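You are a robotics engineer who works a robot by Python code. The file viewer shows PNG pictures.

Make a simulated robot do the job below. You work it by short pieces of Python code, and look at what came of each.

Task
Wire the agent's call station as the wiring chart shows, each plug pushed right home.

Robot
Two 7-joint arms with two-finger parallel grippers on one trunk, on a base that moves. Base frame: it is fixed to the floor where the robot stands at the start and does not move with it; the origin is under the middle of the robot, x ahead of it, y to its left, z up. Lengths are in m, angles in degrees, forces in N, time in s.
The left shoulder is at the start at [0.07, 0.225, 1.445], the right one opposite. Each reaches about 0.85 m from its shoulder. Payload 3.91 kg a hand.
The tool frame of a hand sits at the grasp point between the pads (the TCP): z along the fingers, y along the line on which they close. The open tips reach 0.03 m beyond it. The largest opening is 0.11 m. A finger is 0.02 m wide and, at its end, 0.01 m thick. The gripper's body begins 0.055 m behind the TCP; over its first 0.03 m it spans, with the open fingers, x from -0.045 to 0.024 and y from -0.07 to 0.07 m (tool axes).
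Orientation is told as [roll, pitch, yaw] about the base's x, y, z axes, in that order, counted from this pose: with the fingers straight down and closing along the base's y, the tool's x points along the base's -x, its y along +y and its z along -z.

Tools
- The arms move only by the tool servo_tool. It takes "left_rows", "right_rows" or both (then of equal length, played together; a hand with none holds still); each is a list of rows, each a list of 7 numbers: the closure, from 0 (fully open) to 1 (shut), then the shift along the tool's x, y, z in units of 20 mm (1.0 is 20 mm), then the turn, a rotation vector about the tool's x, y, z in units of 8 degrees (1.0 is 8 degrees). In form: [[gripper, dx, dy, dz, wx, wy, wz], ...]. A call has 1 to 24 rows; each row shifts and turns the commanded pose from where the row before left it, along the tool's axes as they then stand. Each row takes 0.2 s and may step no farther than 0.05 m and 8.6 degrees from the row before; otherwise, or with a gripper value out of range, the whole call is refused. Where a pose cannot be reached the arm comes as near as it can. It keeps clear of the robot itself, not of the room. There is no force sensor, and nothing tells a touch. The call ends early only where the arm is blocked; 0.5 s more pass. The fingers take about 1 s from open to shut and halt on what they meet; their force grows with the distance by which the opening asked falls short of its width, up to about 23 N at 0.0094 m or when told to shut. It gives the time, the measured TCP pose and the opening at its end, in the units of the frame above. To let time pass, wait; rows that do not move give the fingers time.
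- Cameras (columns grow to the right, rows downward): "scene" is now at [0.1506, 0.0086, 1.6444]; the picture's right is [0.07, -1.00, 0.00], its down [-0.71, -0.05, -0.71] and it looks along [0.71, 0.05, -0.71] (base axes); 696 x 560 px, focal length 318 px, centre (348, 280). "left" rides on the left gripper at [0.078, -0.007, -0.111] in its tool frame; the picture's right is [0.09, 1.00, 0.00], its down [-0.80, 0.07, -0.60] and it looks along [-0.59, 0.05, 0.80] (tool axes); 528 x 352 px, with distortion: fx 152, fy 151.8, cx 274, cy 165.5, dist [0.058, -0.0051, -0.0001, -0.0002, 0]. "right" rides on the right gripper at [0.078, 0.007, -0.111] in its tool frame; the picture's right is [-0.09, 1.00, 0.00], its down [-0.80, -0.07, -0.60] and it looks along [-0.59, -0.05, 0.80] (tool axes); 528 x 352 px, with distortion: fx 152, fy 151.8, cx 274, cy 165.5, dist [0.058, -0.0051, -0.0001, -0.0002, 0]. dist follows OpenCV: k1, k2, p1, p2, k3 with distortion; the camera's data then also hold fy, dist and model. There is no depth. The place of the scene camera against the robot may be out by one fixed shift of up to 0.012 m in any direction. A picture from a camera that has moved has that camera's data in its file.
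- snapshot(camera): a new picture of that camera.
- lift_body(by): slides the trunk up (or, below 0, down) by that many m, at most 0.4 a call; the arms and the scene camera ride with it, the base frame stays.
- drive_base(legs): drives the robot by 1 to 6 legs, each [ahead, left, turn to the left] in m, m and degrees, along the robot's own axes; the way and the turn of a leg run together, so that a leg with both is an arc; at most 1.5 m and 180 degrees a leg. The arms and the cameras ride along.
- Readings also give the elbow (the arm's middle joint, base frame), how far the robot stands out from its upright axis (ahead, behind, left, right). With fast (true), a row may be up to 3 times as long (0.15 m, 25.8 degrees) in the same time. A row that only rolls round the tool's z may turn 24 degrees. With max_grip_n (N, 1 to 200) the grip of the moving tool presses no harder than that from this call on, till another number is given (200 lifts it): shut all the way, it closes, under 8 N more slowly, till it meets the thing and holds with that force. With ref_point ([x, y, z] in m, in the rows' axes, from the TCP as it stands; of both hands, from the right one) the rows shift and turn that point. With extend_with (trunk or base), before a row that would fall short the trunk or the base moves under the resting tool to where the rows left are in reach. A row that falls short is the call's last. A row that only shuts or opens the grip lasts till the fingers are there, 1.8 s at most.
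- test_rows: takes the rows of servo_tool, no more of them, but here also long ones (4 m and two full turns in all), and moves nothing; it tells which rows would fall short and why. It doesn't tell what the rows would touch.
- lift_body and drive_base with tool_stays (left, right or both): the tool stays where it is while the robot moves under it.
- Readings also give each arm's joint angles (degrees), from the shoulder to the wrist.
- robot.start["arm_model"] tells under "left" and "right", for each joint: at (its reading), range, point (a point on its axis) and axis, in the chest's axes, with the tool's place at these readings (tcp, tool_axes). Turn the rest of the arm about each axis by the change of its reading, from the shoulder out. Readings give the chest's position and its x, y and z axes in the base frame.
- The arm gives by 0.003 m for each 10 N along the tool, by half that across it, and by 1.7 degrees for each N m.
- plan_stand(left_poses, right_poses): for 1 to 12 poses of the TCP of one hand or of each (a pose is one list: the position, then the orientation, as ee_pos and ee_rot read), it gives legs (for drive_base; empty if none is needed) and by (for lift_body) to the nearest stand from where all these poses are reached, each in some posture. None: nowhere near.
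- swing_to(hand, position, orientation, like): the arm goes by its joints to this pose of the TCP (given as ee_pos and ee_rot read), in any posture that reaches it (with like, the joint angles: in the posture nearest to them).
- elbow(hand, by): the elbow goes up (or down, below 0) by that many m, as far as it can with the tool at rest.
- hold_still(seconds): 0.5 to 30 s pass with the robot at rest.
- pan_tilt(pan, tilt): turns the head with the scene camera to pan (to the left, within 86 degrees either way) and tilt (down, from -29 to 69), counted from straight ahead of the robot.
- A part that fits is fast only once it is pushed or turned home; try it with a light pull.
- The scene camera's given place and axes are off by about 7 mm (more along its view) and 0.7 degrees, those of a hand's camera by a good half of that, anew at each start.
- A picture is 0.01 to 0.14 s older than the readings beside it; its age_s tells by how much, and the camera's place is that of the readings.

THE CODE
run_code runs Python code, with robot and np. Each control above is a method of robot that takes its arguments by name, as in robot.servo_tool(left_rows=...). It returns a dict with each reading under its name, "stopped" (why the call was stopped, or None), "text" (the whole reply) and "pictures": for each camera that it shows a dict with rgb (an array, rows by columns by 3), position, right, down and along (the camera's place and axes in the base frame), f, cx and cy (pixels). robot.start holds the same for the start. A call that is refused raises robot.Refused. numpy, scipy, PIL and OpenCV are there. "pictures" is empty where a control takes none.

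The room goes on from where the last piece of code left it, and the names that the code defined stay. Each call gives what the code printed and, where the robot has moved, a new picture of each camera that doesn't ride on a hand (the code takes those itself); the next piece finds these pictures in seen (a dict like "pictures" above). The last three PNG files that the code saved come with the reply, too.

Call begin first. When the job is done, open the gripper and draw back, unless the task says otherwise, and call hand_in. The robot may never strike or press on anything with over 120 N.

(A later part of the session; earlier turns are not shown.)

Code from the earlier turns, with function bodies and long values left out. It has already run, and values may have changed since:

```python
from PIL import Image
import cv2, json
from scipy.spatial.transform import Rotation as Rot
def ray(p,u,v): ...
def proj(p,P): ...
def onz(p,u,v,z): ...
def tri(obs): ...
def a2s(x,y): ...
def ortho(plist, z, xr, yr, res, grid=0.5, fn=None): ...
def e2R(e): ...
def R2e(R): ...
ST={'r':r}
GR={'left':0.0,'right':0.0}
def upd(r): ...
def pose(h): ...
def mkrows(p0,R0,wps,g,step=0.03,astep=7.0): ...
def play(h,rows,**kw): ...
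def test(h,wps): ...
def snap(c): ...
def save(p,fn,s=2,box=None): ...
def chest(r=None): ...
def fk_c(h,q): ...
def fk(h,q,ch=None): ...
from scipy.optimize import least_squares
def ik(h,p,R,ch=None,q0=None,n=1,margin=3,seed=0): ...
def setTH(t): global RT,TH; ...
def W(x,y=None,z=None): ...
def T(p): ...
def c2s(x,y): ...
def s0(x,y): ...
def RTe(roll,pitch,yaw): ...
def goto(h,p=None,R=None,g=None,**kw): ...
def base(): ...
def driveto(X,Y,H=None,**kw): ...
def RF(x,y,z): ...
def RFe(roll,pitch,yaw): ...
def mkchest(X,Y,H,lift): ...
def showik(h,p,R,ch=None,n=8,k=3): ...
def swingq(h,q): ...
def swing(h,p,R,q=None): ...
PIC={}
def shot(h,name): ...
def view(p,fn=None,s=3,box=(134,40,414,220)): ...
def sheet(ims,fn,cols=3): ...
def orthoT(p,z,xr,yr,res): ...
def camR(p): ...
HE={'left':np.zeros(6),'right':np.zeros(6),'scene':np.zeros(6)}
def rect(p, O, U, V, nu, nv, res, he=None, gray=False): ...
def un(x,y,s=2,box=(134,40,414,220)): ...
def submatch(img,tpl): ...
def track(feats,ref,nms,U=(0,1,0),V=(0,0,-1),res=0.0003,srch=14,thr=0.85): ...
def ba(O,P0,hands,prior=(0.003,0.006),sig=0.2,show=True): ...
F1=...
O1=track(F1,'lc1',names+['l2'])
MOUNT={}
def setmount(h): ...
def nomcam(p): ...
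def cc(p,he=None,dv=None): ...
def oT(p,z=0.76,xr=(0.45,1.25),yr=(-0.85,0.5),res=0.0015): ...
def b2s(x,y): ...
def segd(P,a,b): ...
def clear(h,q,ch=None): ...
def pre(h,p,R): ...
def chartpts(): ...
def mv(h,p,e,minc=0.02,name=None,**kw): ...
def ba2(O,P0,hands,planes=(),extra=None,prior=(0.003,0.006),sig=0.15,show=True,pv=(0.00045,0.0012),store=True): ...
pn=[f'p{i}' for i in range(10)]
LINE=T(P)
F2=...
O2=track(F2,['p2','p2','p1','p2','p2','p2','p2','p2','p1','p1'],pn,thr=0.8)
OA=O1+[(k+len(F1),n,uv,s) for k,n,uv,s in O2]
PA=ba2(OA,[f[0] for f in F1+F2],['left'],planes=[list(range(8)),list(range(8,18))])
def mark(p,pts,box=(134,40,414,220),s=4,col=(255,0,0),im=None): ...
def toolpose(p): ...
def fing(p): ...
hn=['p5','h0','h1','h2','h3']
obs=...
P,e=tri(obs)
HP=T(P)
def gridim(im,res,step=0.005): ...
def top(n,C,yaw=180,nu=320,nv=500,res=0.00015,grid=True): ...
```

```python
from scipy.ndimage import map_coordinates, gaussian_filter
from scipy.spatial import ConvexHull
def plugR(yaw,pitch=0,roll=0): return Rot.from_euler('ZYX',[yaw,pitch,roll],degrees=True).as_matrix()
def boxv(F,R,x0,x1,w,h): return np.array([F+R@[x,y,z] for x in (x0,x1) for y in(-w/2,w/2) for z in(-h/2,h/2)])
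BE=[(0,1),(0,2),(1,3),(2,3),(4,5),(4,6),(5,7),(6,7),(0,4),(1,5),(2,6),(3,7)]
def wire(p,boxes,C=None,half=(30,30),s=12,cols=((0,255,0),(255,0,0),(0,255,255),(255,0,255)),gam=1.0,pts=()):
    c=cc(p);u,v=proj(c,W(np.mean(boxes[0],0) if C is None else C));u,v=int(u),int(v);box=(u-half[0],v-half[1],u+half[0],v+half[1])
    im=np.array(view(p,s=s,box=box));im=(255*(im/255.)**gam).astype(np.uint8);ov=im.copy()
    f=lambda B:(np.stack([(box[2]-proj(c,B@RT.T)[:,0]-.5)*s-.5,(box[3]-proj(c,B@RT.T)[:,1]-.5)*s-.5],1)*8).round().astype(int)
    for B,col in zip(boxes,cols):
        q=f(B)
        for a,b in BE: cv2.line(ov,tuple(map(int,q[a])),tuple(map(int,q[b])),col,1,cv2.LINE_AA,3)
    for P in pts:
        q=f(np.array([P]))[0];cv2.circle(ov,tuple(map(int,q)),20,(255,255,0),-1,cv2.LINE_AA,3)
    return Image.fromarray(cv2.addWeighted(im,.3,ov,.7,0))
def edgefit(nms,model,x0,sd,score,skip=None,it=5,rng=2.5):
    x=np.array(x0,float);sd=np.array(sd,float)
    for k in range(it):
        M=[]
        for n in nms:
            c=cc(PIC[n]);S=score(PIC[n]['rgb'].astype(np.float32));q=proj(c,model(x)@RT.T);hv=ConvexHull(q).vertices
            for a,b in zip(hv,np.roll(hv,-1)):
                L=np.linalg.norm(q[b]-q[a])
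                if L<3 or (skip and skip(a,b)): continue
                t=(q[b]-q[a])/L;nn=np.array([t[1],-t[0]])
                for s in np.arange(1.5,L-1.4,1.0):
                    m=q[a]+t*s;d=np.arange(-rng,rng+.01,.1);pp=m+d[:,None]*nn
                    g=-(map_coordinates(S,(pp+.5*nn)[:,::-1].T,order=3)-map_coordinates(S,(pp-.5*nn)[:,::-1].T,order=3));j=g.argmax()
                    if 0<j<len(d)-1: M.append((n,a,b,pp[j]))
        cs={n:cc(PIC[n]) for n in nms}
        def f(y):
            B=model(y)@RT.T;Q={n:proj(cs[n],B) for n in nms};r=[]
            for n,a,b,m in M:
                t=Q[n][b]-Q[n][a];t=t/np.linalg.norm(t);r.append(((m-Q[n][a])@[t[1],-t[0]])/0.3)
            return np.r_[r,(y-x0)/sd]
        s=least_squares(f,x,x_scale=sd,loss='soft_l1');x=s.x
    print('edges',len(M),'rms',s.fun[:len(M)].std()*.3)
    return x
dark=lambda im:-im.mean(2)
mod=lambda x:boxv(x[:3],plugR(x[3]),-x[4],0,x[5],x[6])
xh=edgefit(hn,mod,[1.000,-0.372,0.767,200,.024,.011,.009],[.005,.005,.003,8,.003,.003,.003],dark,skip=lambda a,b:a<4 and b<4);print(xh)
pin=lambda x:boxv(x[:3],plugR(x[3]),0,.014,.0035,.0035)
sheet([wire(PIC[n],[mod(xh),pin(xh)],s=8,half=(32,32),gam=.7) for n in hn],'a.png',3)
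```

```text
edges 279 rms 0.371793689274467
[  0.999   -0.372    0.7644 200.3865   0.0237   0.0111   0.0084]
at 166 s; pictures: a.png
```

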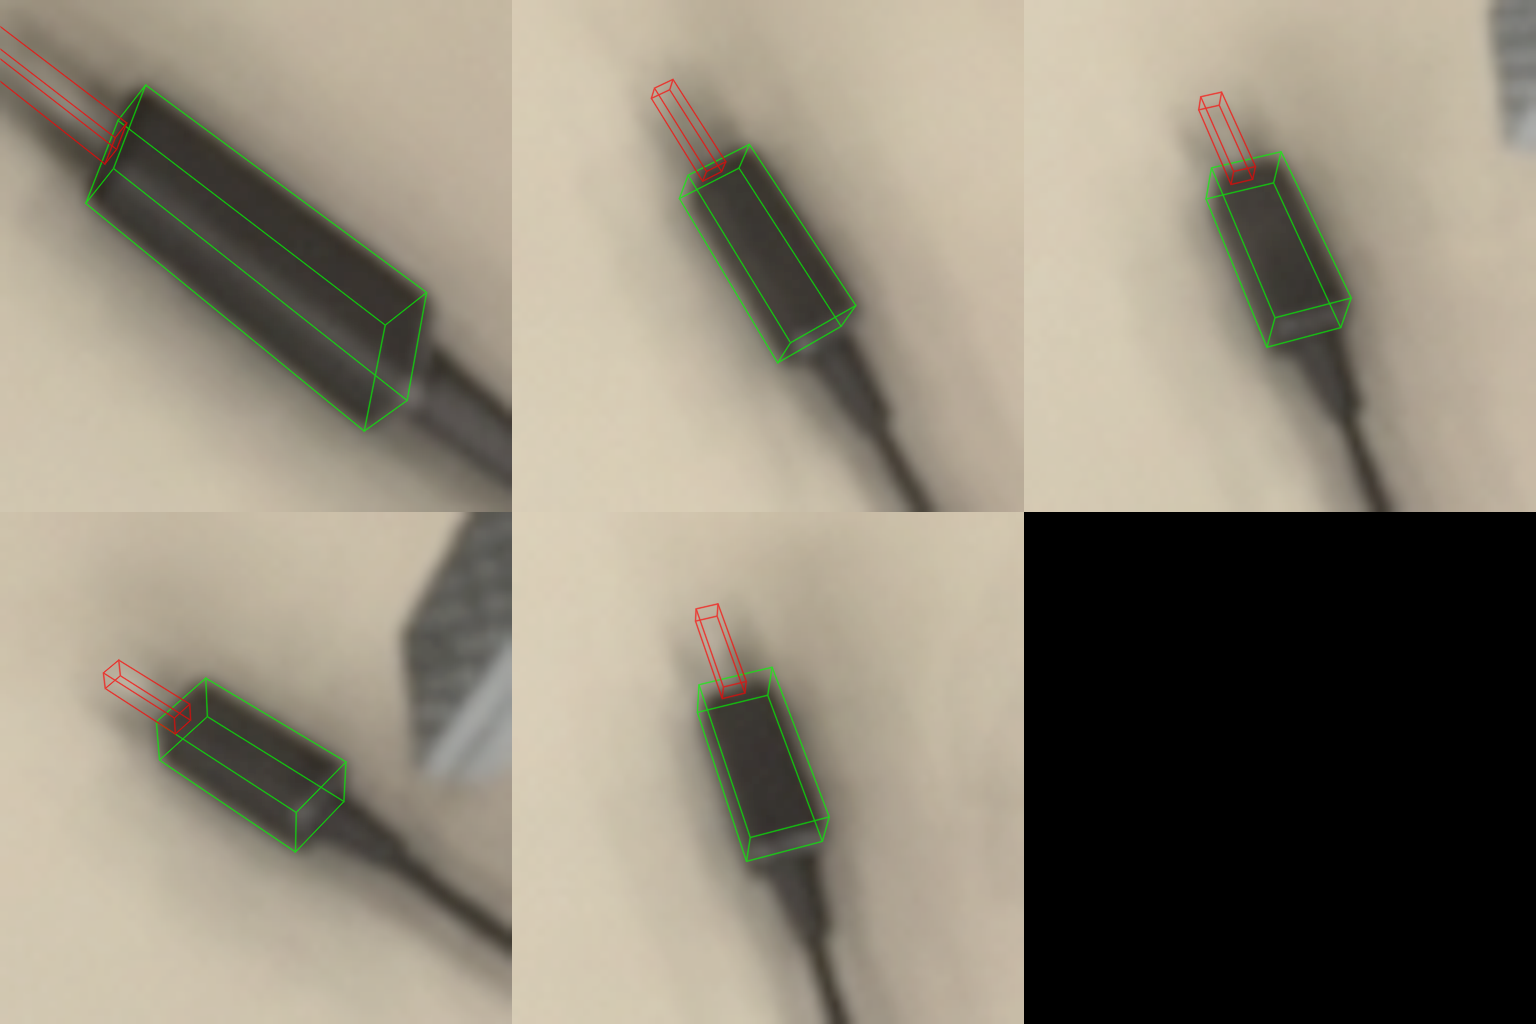

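```python
c1=onz(cc(PIC['p2']),*un(546,1313-760,4,(134,10,414,200)),.76);c2=onz(cc(PIC['p2']),*un(461,1381-760,4,(134,10,414,200)),.76);c3=onz(cc(PIC['p1']),*un(1021,619,4,(134,10,414,200)),.76)
FS=[(T(c),.008,.008) for c in (c1,c2,c3)]
OS=track(FS,['p2','p2','p1'],pn,U=(0,1,0),V=(1,0,0),res=.0002,thr=.85)
for k in range(3):
    P,e=tri([(cc(PIC[n]),*uv) for kk,n,uv,s in OS if kk==k]);print(T(P),len(e),np.std(e))
CMD={}
def est(h):
    p=shot(h,'_tmp');return toolpose(p)
def sync(h): CMD[h]=est(h)
def fine(h,p=None,R=None,d=None,g=None,step=0.01,astep=4,name=None,hold=True,chk=True,minc=0.008,pr=True,**kw):
    p0,R0=CMD[h]
    p=p0+np.array(d,float) if d is not None else (p0 if p is None else np.array(p,float))
    R=R0 if R is None else (e2R(R) if np.ndim(R)==1 else R)
    if chk and (np.linalg.norm(p-p0)>0.008 or np.abs(R-R0).max()>0.05):
        w,err,q=pre(h,W(p),RT@R)
        if w[1]<minc or err>0.004: raise Exception(f'no go {w} {err} {q}')
    if g is not None:GR[h]=g
    r=play(h,mkrows(p0,R0,[(p,R)],GR[h],step,astep),**kw);CMD[h]=(p,R)
    for l in r['text'].split('\n'):
        if 'short' in l or 'blocked' in l or 'out of reach' in l: print('  !!',l)
    if hold: upd(robot.hold_still(seconds=0.5))
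    pp,RR=toolpose(shot(h,name or '_tmp'))
    if pr: print(name or '',pp,np.round(R2e(RR),1),'err mm',np.round((pp-p)*1000,1),'w',ST['r'][h+'_gripper_width'],np.round(ST['r'][h+'_joint angles']),clear(h,ST['r'][h+'_joint angles']))
    return pp,RR
def grip(h,g,name=None,**kw):
    GR[h]=g;upd(robot.servo_tool(**{h+'_rows':[[float(g),0,0,0,0,0,0]]},**kw));upd(robot.hold_still(seconds=0.7))
    pp,RR=toolpose(shot(h,name or '_tmp'));print(name or '',pp,'err mm',np.round((pp-CMD[h][0])*1000,1),'w',ST['r'][h+'_gripper_width'])
sync('left')
grip('left',0.68)
Rp=plugR(xh[3]);G=xh[:3]+Rp@[-0.0135,0,0]
fine('left',[G[0],G[1],0.812],(0,0,xh[3]),name='h4')
fine('left',[G[0],G[1],0.798],name='h5')
sheet([wire(PIC[n],[mod(xh),pin(xh)],s=8,half=(45,45),gam=.7) for n in ['h4','h5']],'a.png',2)
```

```text
[ 0.9365 -0.4158  0.7589] 10 0.20802644062714723
[ 0.9508 -0.4302  0.7591] 10 0.20217566619155727
[ 0.9278 -0.3037  0.7595] 10 0.13219304066402285
 [ 1.0109 -0.3854  0.8147] err mm [-0.3 -0.9  0.3] w 0.0356
h4 [ 1.0109 -0.3672  0.8108] [   0.     0.2 -159.9] err mm [-0.7  0.2 -1.2] w 0.0356 [ 17.  -2. -16.  70. -48. -85.  84.] ('wr', np.float64(0.037))
h5 [ 1.0111 -0.3679  0.7977] [   0.1    0.2 -159.9] err mm [-0.5 -0.5 -0.3] w 0.0356 [ 18.  -0. -19.  68. -46. -82.  84.] ('wr', np.float64(0.037))
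at 172 s; pictures: scene, a.png
```

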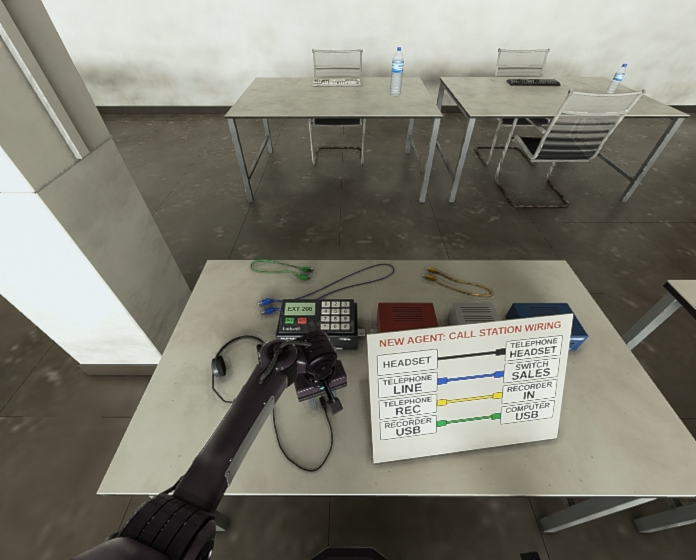

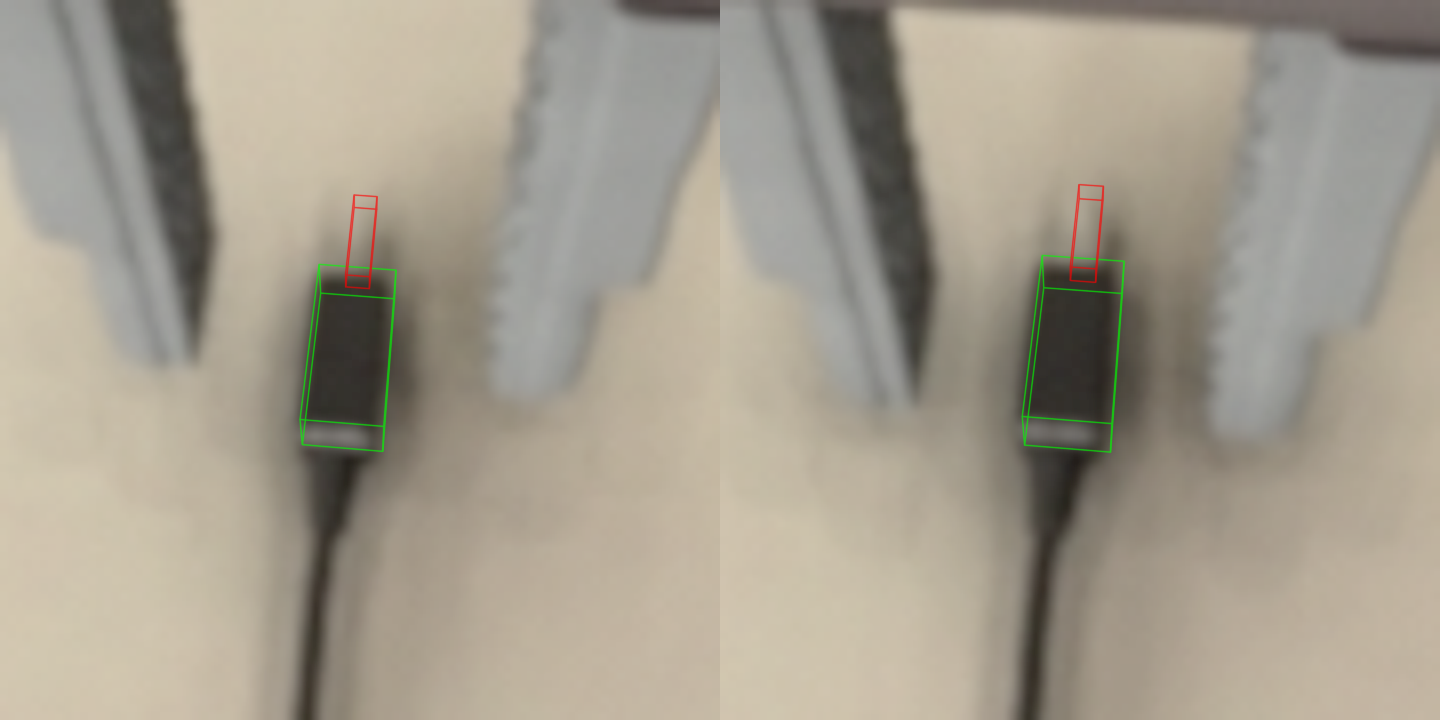

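```python
fine('left',[G[0]+.0005,G[1],0.7912],name='h6')
grip('left',0.86)
grip('left',1.0,name='h7')
fine('left',d=[0,0,0.012],name='h8')
fine('left',d=[0,0,0.02],name='h9')
def inhand(n,F,R):
    t,Rt=toolpose(PIC[n]);return Rt.T@(F-t),Rt.T@R
def plugat(n,H):
    t,Rt=toolpose(PIC[n]);return t+Rt@H[0],Rt@H[1]
for n in ['h6','h7']: print(inhand(n,xh[:3],Rp)[0])
HH=inhand('h7',xh[:3],Rp)
DJ=dict(L=.024,w=.0111,h=.009,l=.014,tw=.0035,th=.0035)
def pb(F,R,D): return [boxv(F,R,-D['L'],0,D['w'],D['h']),boxv(F,R,0,D['l'],D['tw'],D['th'])]
sheet([wire(PIC[n],pb(xh[:3],Rp,DJ),s=8,half=(26,45),gam=.7) for n in ['h6','h7']]+[wire(PIC[n],pb(*plugat(n,HH),DJ),s=8,half=(26,45),gam=.7) for n in ['h8','h9']],'a.png',4)
```

```text
h6 [ 1.0108 -0.368   0.7902] [   0.1    0.1 -159.9] err mm [-1.3 -0.6 -1. ] w 0.0356 [ 18.   0. -20.  67. -45. -81.  84.] ('wr', np.float64(0.038))
 [ 1.0113 -0.3677  0.7912] err mm [-0.8 -0.3 -0. ] w 0.0151
h7 [ 1.0109 -0.3679  0.7912] err mm [-1.2 -0.6 -0. ] w 0.0112
h8 [ 1.0116 -0.368   0.8027] [  -0.2    0.  -159.5] err mm [-0.6 -0.6 -0.5] w 0.0112 [ 17.  -1. -18.  69. -47. -83.  84.] ('wr', np.float64(0.038))
h9 [ 1.0122 -0.368   0.8238] [  -0.2    0.  -159.4] err mm [ 0.1 -0.7  0.6] w 0.0112 [ 16.  -3. -14.  73. -49. -88.  84.] ('body', np.float64(0.034))
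[-0.0126 -0.0003  0.0258]
[-0.0127 -0.0002  0.0268]
at 178 s; pictures: scene, a.png
```

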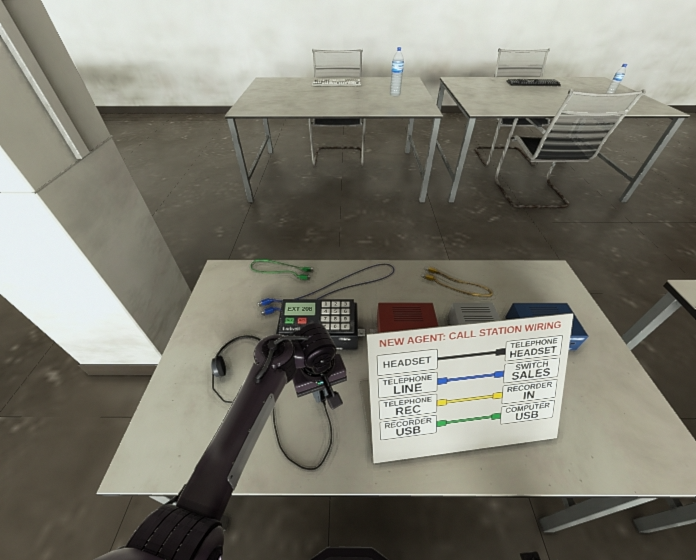

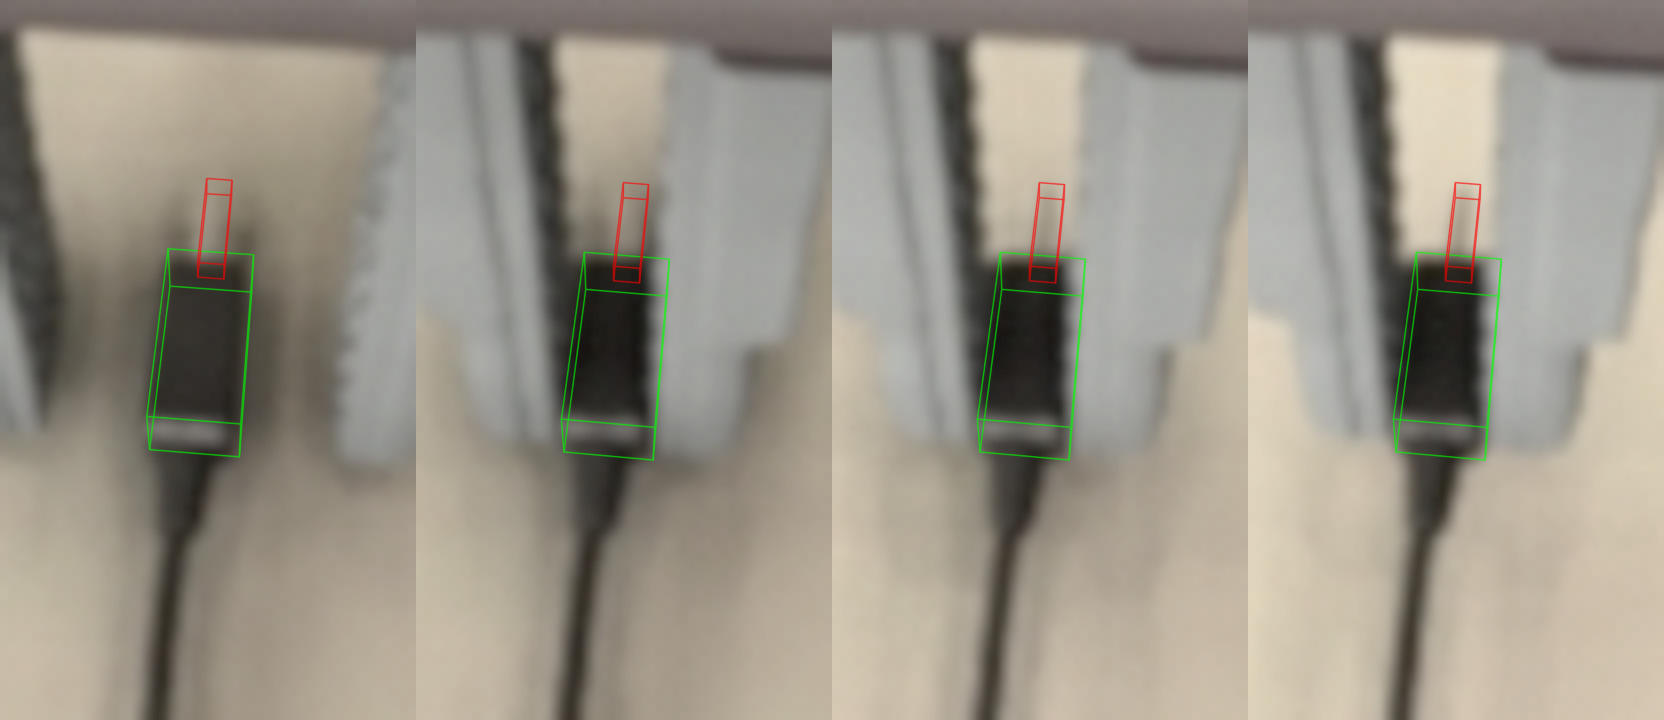

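```python
HH=(np.array([-0.0127,-0.0002,0.0265]),np.array([[-1.,0,0],[0,1,0],[0,0,-1]]))
XF=0.8610
SOCK={'HEADSET':np.array([XF,-0.4646,0.7947]),'LINE':np.array([XF,-0.41495,0.7947]),'REC':np.array([XF,-0.3155,0.7949])}
C0=np.array([XF,-0.41495,0.7947])
FPH=[(C0+[0,dy,dz],su,sv) for dy,dz,su,sv in [(0,0,.022,.018),(.0497,0,.022,.018),(.0993,0,.014,.014),(0,.02,.04,.016),(.0497,.02,.026,.016),(.0993,.02,.034,.016),(-.0497,.02,.046,.012),(-.0497,0,.014,.014),
     (-.031,-.026,.03,.012),(-.005,-.026,.03,.012),(.025,-.026,.03,.012),(.055,-.026,.03,.012),(.082,-.026,.03,.012)]]
RPH=['p2','p1','p2','p2','p1','p1','p2','p2','p2','p2','p2','p2','p2']
def locate(n,feats,refs,thr=0.85,pv=(0.0006,0.0012),sig=0.12,pr=True):
    p=PIC[n];p['dv']=np.zeros(6)
    for it in range(2):
        O=track(feats,refs,[n],thr=thr,srch=12)
        if len(O)<2: print('too few',len(O));return None
        P=np.array([feats[o[0]][0] for o in O])@RT.T;UV=np.array([o[2] for o in O])
        f=lambda d:np.r_[((proj(cc(p,dv=d),P)-UV)/sig).ravel(),d[:3]/pv[0],d[3:]/pv[1]]
        s=least_squares(f,np.zeros(6),x_scale=1e-3,loss='soft_l1',f_scale=2);p['dv']=s.x
    if pr:print(n,'feats',[o[0] for o in O],'rms',(s.fun[:2*len(O)].std()*sig).round(2),'dv',(s.x*1000).round(1))
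    return O
def report(n,H,D,S):
    F,R=plugat(n,H);tip=F+R@[D['l'],0,0]
    print(n,'tip-sock mm',((tip-S)*1000).round(2),'front-sock',((F-S)*1000).round(2),'axis',R[:,0].round(3))
    return tip-S
def faceview(n,S,H=None,D=None,nu=500,nv=500,res=.0001,gam=.7,grid=True):
    im=rect(PIC[n],S,[0,1,0],[0,0,-1],nu,nv,res);im=(255*(im/255.)**gam).astype(np.uint8)
    return gridim(im,res) if grid else Image.fromarray(im)
S=SOCK['HEADSET']
fine('left',[0.93,-0.44,0.828],(0,0,180),step=0.015)
fine('left',[S[0]+0.008+0.0267+.0006,S[1]+.0002,S[2]+0.0265],(0,0,180),name='i0')
locate('i0',FPH,RPH);report('i0',HH,DJ,S)
sheet([wire(PIC['i0'],pb(*plugat('i0',HH),DJ),s=8,half=(80,45),gam=.7,pts=[S]),view(PIC['i0'],s=8,box=(194,110,354,200))],'a.png',1)
sheet([faceview('p2',S),faceview('p3',S),faceview('i0',S)],'b.png',3)
```

```text
[ 0.9289 -0.4405  0.8287] [ -0.3  -0.  179.9] err mm [-1.1 -0.5  0.7] w 0.0112 [ 33.   3. -12.  52. -56. -79.  64.] ('body', np.float64(0.115))
i0 [ 0.8941 -0.465   0.8196] [ -0.2   0.  179.8] err mm [-2.2 -0.6 -1.6] w 0.0112 [ 41.   5. -15.  38. -48. -72.  55.] ('wr', np.float64(0.157))
i0 feats [0, 1, 2, 3, 5, 9, 10, 11, 12] rms 0.18 dv [-0.3  0.9  0.4  0.1  0.   0.8]
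i0 tip-sock mm [ 5.46  0.21 -1.47] front-sock [19.46  0.16 -1.46] axis [-1.     0.004 -0.001]
at 183 s; pictures: scene, a.png, b.png
```

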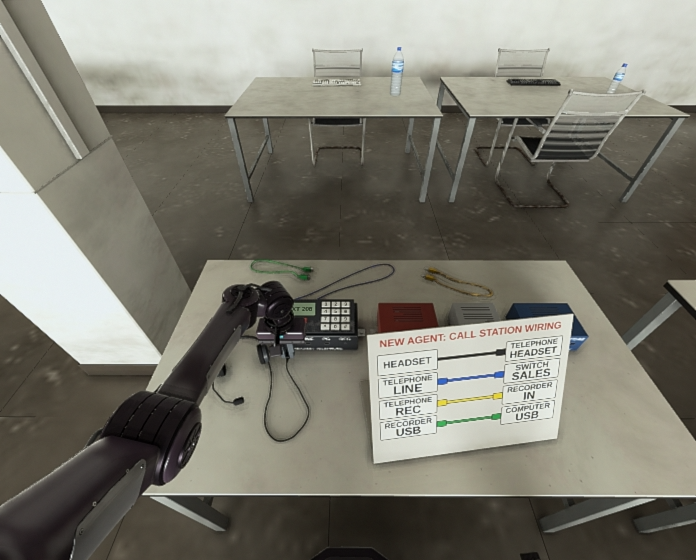

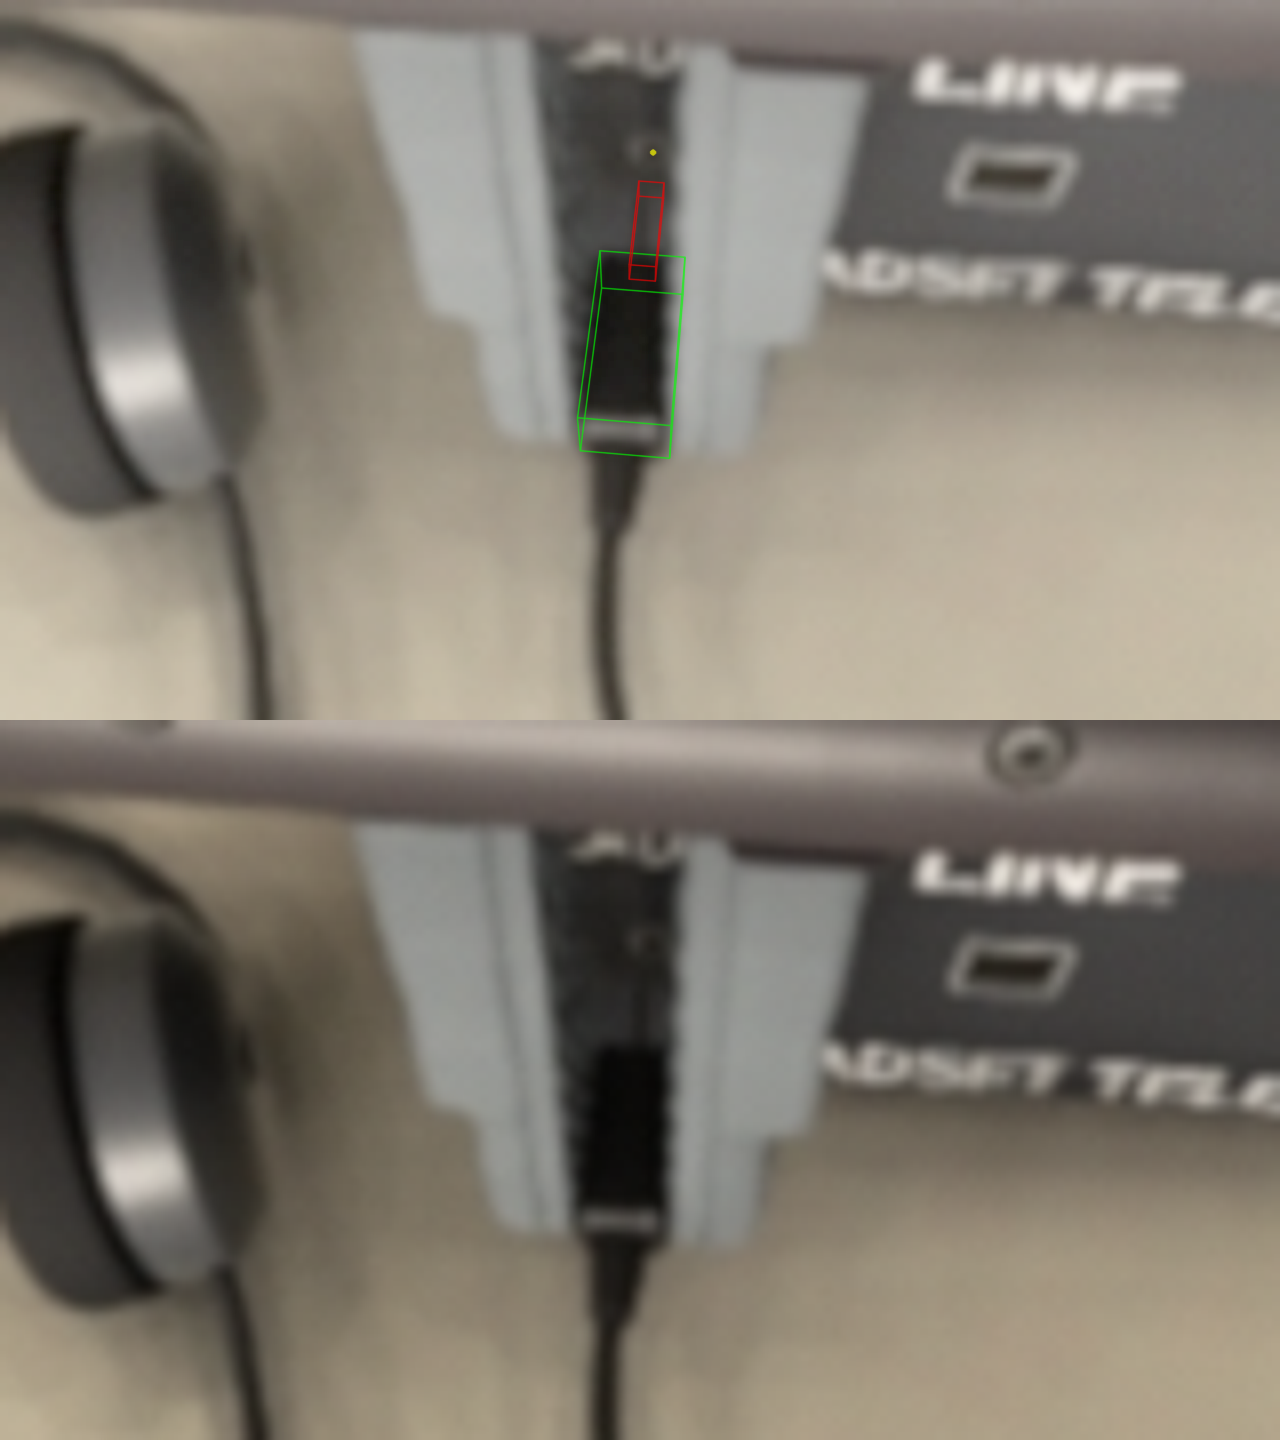

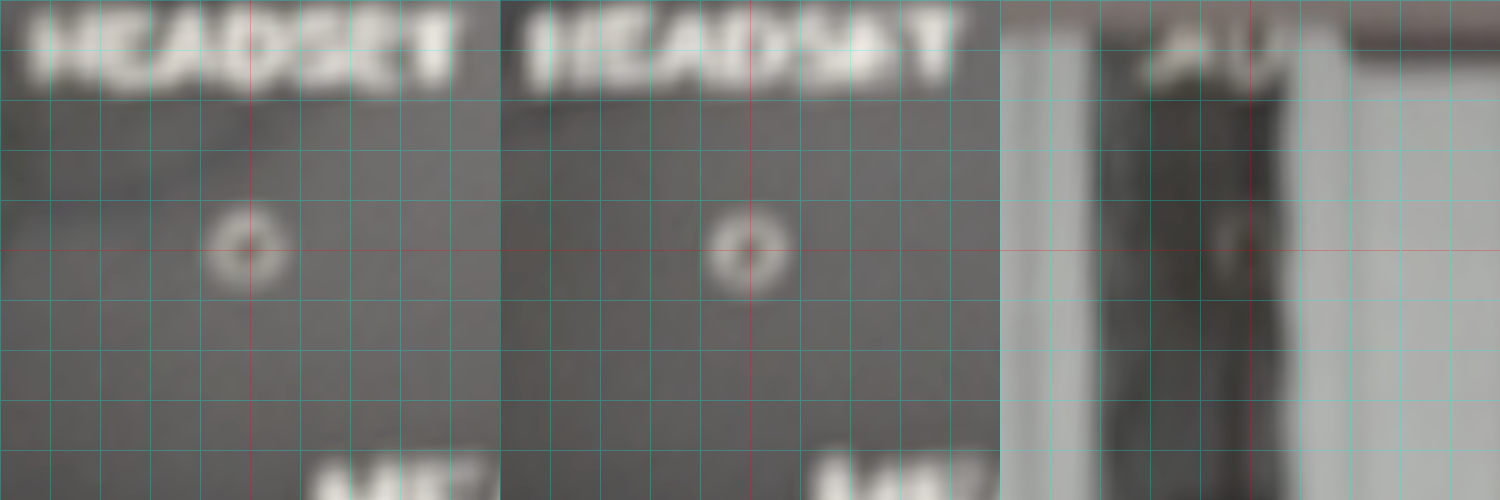

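```python
S=SOCK['HEADSET']=np.array([XF,-0.4647,0.7946])
def stepm(h,d,name,feats,refs,H,D,S,**kw):
    fine(h,d=np.array(d)/1000,name=name,step=0.002,**kw);locate(name,feats,refs);e=report(name,H,D,S)
    print('    cmd-actual mm',((CMD[h][0]-toolpose(PIC[name])[0])*1000).round(1));return e*1000
e=stepm('left',[-2,-0.2,1.4],'i1',FPH,RPH,HH,DJ,S)
e=stepm('left',[1.5-e[0],-e[1]*.7,-e[2]*.7],'i2',FPH,RPH,HH,DJ,S)
def strip(ns,fn,box=(244,110,304,190),s=6,gam=.6,cols=None):
    ims=[Image.fromarray((255*(np.array(view(PIC[n],s=s,box=box))/255.)**gam).astype(np.uint8)) for n in ns];sheet(ims,fn,cols or len(ns))
strip(['i0','i1','i2'],'a.png',s=9)
```

```text
i1 [ 0.8926 -0.4652  0.8213] [ -0.3  -0.  179.8] err mm [-1.7 -0.6 -1.3] w 0.0112 [ 42.   5. -15.  38. -48. -72.  55.] ('body', np.float64(0.157))
i1 feats [0, 1, 2, 3, 4, 5, 10, 11, 12] rms 0.11 dv [-0.8  0.4  0.2  0.2 -0.4 -0.4]
i1 tip-sock mm [4.38 0.71 0.21] front-sock [18.38  0.68  0.21] axis [-1.     0.003 -0.   ]
    cmd-actual mm [ 2.2 -0.2  1.3]
i2 [ 0.8893 -0.4646  0.8221] [ -0.3  -0.  179.8] err mm [-2.1  0.5 -0.3] w 0.0112 [ 42.   5. -15.  37. -48. -71.  54.] ('wr', np.float64(0.159))
i2 feats [0, 1, 2, 3, 4, 5, 9, 10, 12] rms 0.11 dv [-0.1 -0.4  0.6 -0.2  0.1  0.3]
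i2 tip-sock mm [1.5  0.52 0.35] front-sock [15.5   0.47  0.34] axis [-1.     0.003  0.001]
    cmd-actual mm [ 2.2 -0.5  1. ]
at 185 s; pictures: scene, a.png
```

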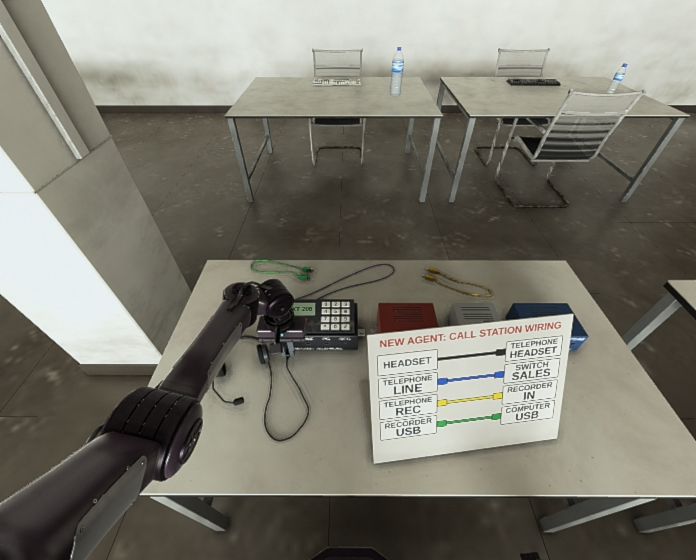

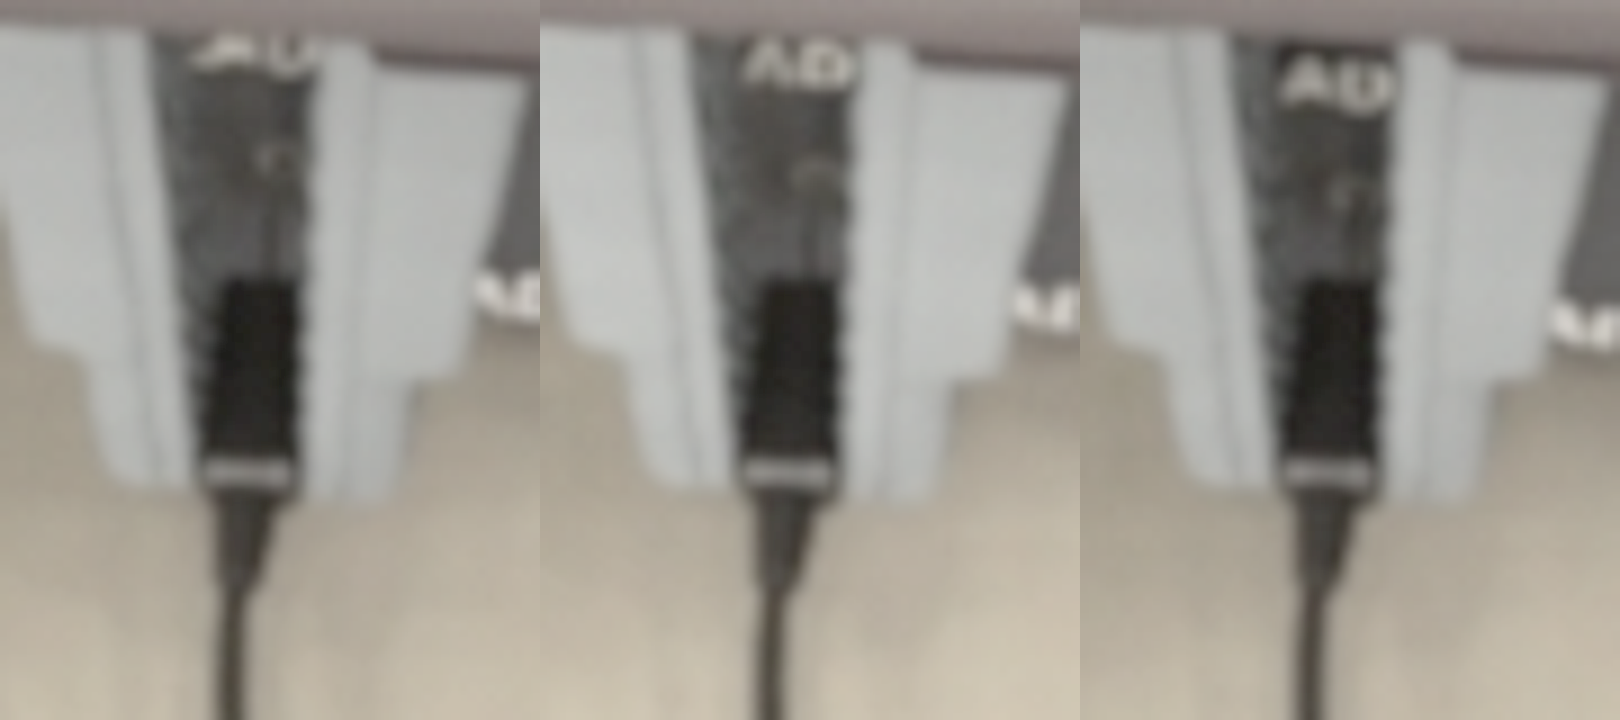

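```python
e=stepm('left',[-2.5,-0.4,-0.2],'i3',FPH,RPH,HH,DJ,S)
e=stepm('left',[-2.5,0,0],'i4',FPH,RPH,HH,DJ,S)
strip(['i2','i3','i4'],'a.png',s=9)
```

```text
i3 [ 0.8879 -0.4646  0.8217] [ -0.3  -0.  179.9] err mm [-1.1  0.9 -0.5] w 0.0112 [ 43.   4. -15.  36. -47. -71.  54.] ('wr', np.float64(0.16))
i3 feats [0, 1, 2, 3, 4, 5, 9, 10, 11, 12] rms 0.1 dv [-0.1  0.6  0.7 -0.3  0.1 -0.6]
i3 tip-sock mm [-0.79  0.49  0.47] front-sock [13.21  0.47  0.46] axis [-1.     0.002  0.   ]
    cmd-actual mm [ 2.  -0.9  0.7]
i4 [ 0.8869 -0.4646  0.821 ] [ -0.2   0.1 179.9] err mm [ 0.5  0.9 -1.3] w 0.0112 [ 44.   4. -16.  34. -46. -70.  53.] ('wr', np.float64(0.161))
i4 feats [0, 1, 2, 3, 4, 5, 9, 10, 11, 12] rms 0.13 dv [-0.   1.3  0.9 -0.1 -0.3 -0.9]
i4 tip-sock mm [-2.32  0.35 -0.1 ] front-sock [11.68  0.33 -0.07] axis [-1.     0.002 -0.002]
    cmd-actual mm [ 1.1 -0.8  1.2]
at 188 s; pictures: scene, a.png
```

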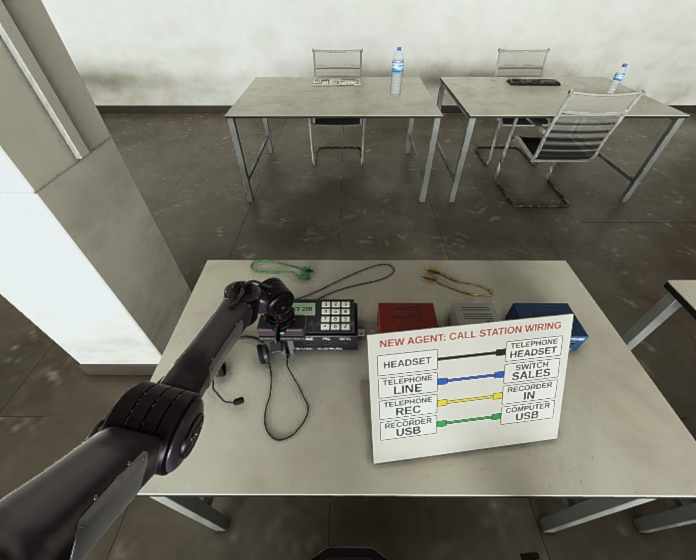

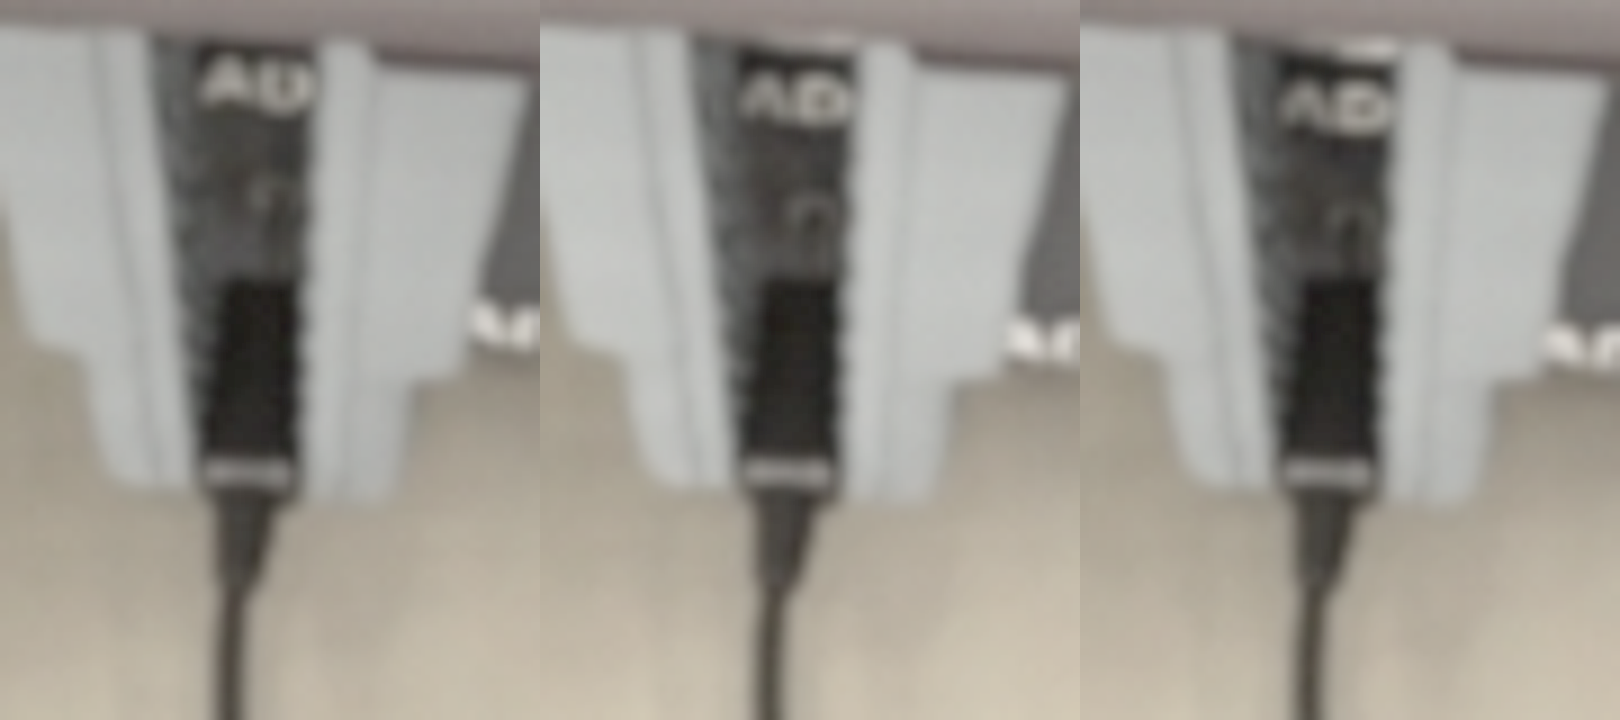

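```python
e=stepm('left',[-3,0,0],'i5',FPH,RPH,HH,DJ,S)
if e[0]<-4: e=stepm('left',[-3,0,0],'i6',FPH,RPH,HH,DJ,S)
strip([n for n in ['i4','i5','i6'] if n in PIC],'a.png',s=9)
```

```text
i5 [ 0.8845 -0.4649  0.8213] [ -0.3   0.2 179.9] err mm [ 1.1  0.6 -0.9] w 0.0112 [ 44.   4. -16.  33. -46. -70.  52.] ('wr', np.float64(0.163))
i5 feats [0, 1, 2, 3, 4, 5, 9, 10, 11, 12] rms 0.12 dv [-0.2  0.3  0.8 -0.7 -0.3  1.1]
i5 tip-sock mm [-3.97  0.37 -0.25] front-sock [10.03  0.33 -0.21] axis [-1.     0.002 -0.003]
    cmd-actual mm [-0.2 -0.8  1.3]
at 189 s; pictures: scene, a.png
```

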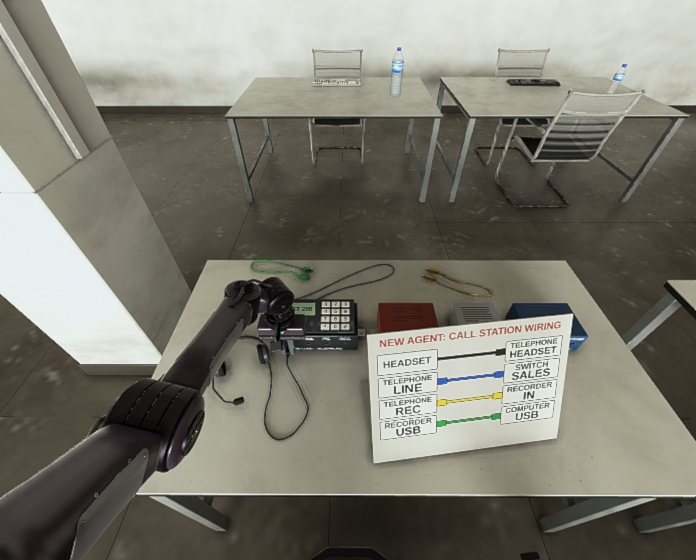

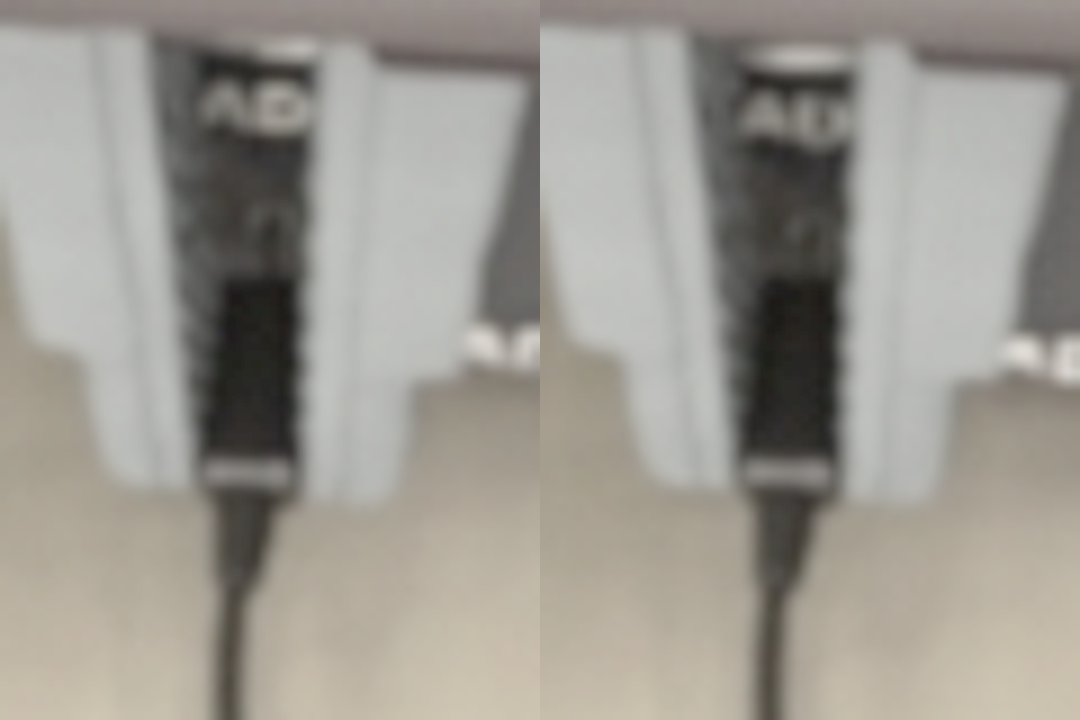

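```python
e=stepm('left',[-3,0.3,0],'i6',FPH,RPH,HH,DJ,S)
if e[0]<-5.5: e=stepm('left',[-3,0,0],'i7',FPH,RPH,HH,DJ,S)
strip([n for n in ['i5','i6','i7'] if n in PIC],'a.png',s=9)
```

```text
i6 [ 0.8809 -0.4652  0.8219] [ -0.3   0.2 179.8] err mm [ 0.4  0.  -0.4] w 0.0112 [ 45.   4. -16.  32. -45. -70.  51.] ('wr', np.float64(0.164))
i6 feats [0, 1, 2, 3, 4, 5, 10, 11, 12] rms 0.13 dv [-0.2 -0.2  0.7  0.1 -0.4 -0.9]
i6 tip-sock mm [-6.99  0.21 -0.  ] front-sock [7.01 0.17 0.05] axis [-1.     0.003 -0.004]
    cmd-actual mm [-0.2 -0.3  1.1]
i7 [ 0.8791 -0.4652  0.8212] [ -0.2   0.4 179.8] err mm [ 1.7  0.  -1. ] w 0.0112 [ 46.   4. -16.  30. -44. -69.  50.] ('wr', np.float64(0.165))
i7 feats [0, 1, 2, 3, 4, 5, 9, 10, 11, 12] rms 0.18 dv [-0.2  0.   0.  -0.5 -0.8  0.4]
i7 tip-sock mm [-8.53  0.31 -0.03] front-sock [5.47 0.25 0.07] axis [-1.     0.004 -0.007]
    cmd-actual mm [-1.6 -0.4  1. ]
at 191 s; pictures: scene, a.png
```

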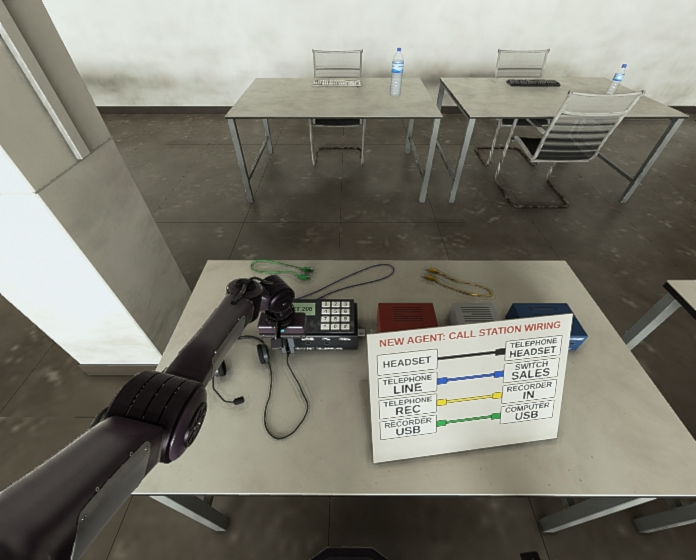

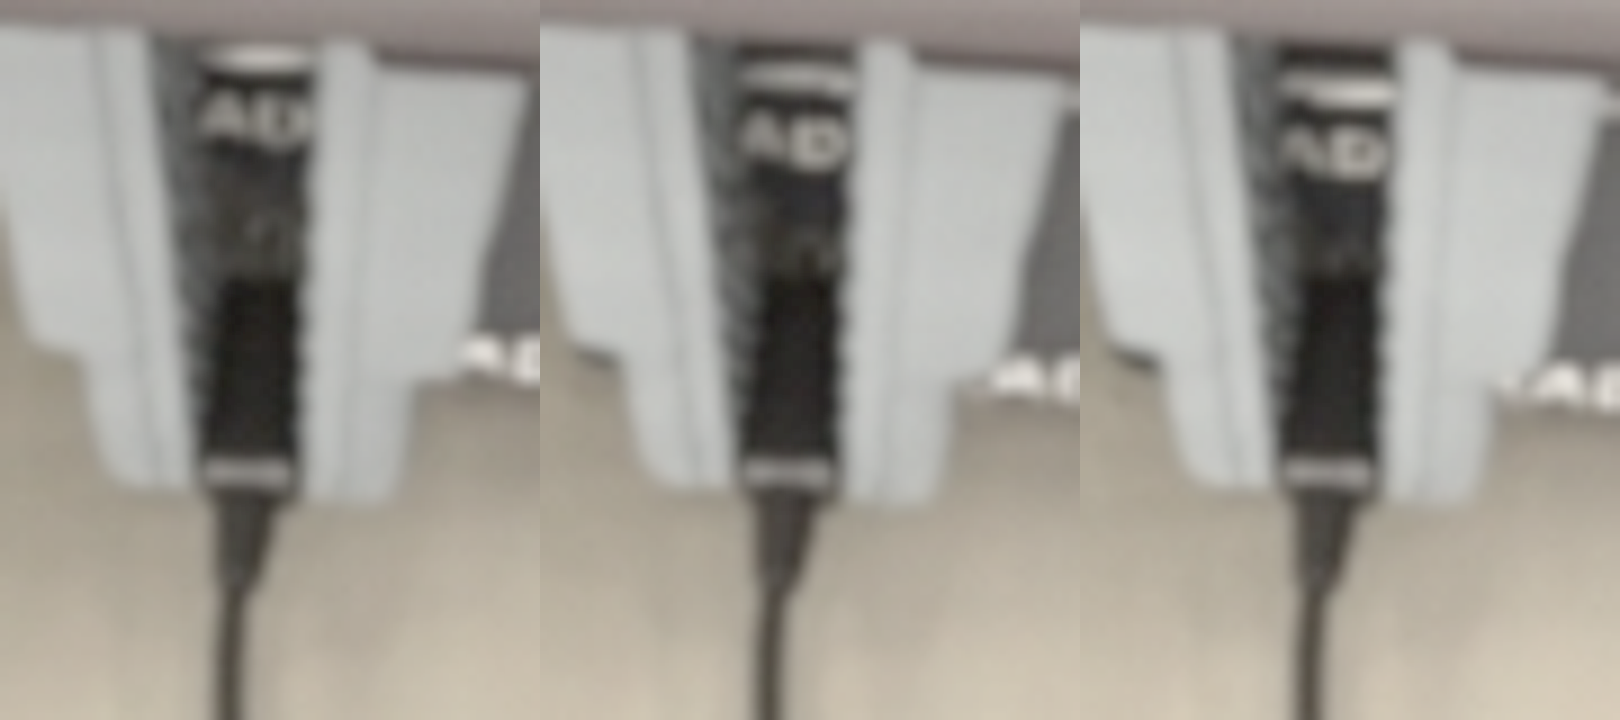

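```python
def slip(n,ref,box):
    a=PIC[ref]['rgb'].astype(np.float32).mean(2);b=PIC[n]['rgb'].astype(np.float32).mean(2)
    x0,y0,x1,y1=box;up=lambda m:cv2.resize(m,None,fx=4,fy=4,interpolation=cv2.INTER_CUBIC)
    dx,dy,s=submatch(up(b[y0-8:y1+8,x0-3:x1+3]),up(a[y0:y1,x0:x1]));return round(dx/4,2),round(dy/4,2),round(float(s),2)
last=e[0]
for k in range(8,13):
    e=stepm('left',[-2,0,0],f'i{k}',FPH,RPH,HH,DJ,S,pr=False);sl=slip(f'i{k}','i2',(273,133,281,143));print('    slip px',sl)
    lag=2.2-(CMD['left'][0]-toolpose(PIC[f'i{k}'])[0])[0]*1000
    if lag>7 or abs(sl[1])>0.7: break
strip([f'i{j}' for j in range(8,k+1)],'a.png',s=6)
```

```text
i8 feats [0, 1, 2, 3, 4, 5, 9, 10, 11, 12] rms 0.13 dv [ 0.  -0.3  0.1  0.  -0.2  0.4]
i8 tip-sock mm [-9.71  0.39 -0.24] front-sock [ 4.29  0.32 -0.1 ] axis [-1.     0.005 -0.01 ]
    cmd-actual mm [-2.3 -0.4  1.1]
    slip px (np.float32(0.15), np.float32(0.01), 0.99)
i9 feats [0, 1, 2, 3, 4, 5, 9, 10, 12] rms 0.13 dv [-0.3  0.1  0.2 -0.8 -0.7 -0.3]
i9 tip-sock mm [-12.77   0.28  -0.02] front-sock [1.23 0.25 0.09] axis [-1.     0.002 -0.008]
    cmd-actual mm [-1.3 -0.4  1. ]
    slip px (np.float32(0.12), np.float32(-0.02), 0.99)
i10 feats [0, 1, 2, 3, 4, 5, 10, 11, 12] rms 0.13 dv [ 0.3  0.2  0.1 -0.3 -0.4  0.5]
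i10 tip-sock mm [-13.73   0.42  -0.29] front-sock [ 0.27  0.36 -0.18] axis [-1.     0.004 -0.008]
    cmd-actual mm [-2.3 -0.5  1.2]
    slip px (np.float32(0.16), np.float32(-0.02), 0.99)
i11 feats [0, 1, 2, 3, 4, 5, 9, 10, 11, 12] rms 0.12 dv [-0.   0.5  0.3 -0.4 -0.8  0.3]
i11 tip-sock mm [-13.73   0.43  -0.33] front-sock [ 0.27  0.38 -0.18] axis [-1.     0.004 -0.011]
    cmd-actual mm [-4.3 -0.5  1.2]
    slip px (np.float32(0.14), np.float32(-0.03), 1.0)
i12 feats [0, 1, 2, 3, 4, 5, 9, 10, 11, 12] rms 0.11 dv [ 0.2 -0.3  0.1 -0.5 -0.2  0.3]
i12 tip-sock mm [-13.83   0.44  -0.47] front-sock [ 0.17  0.36 -0.24] axis [-1.     0.005 -0.017]
    cmd-actual mm [-6.  -0.5  1.2]
    slip px (np.float32(0.19), np.float32(-0.05), 0.99)
at 196 s; pictures: scene, a.png
```

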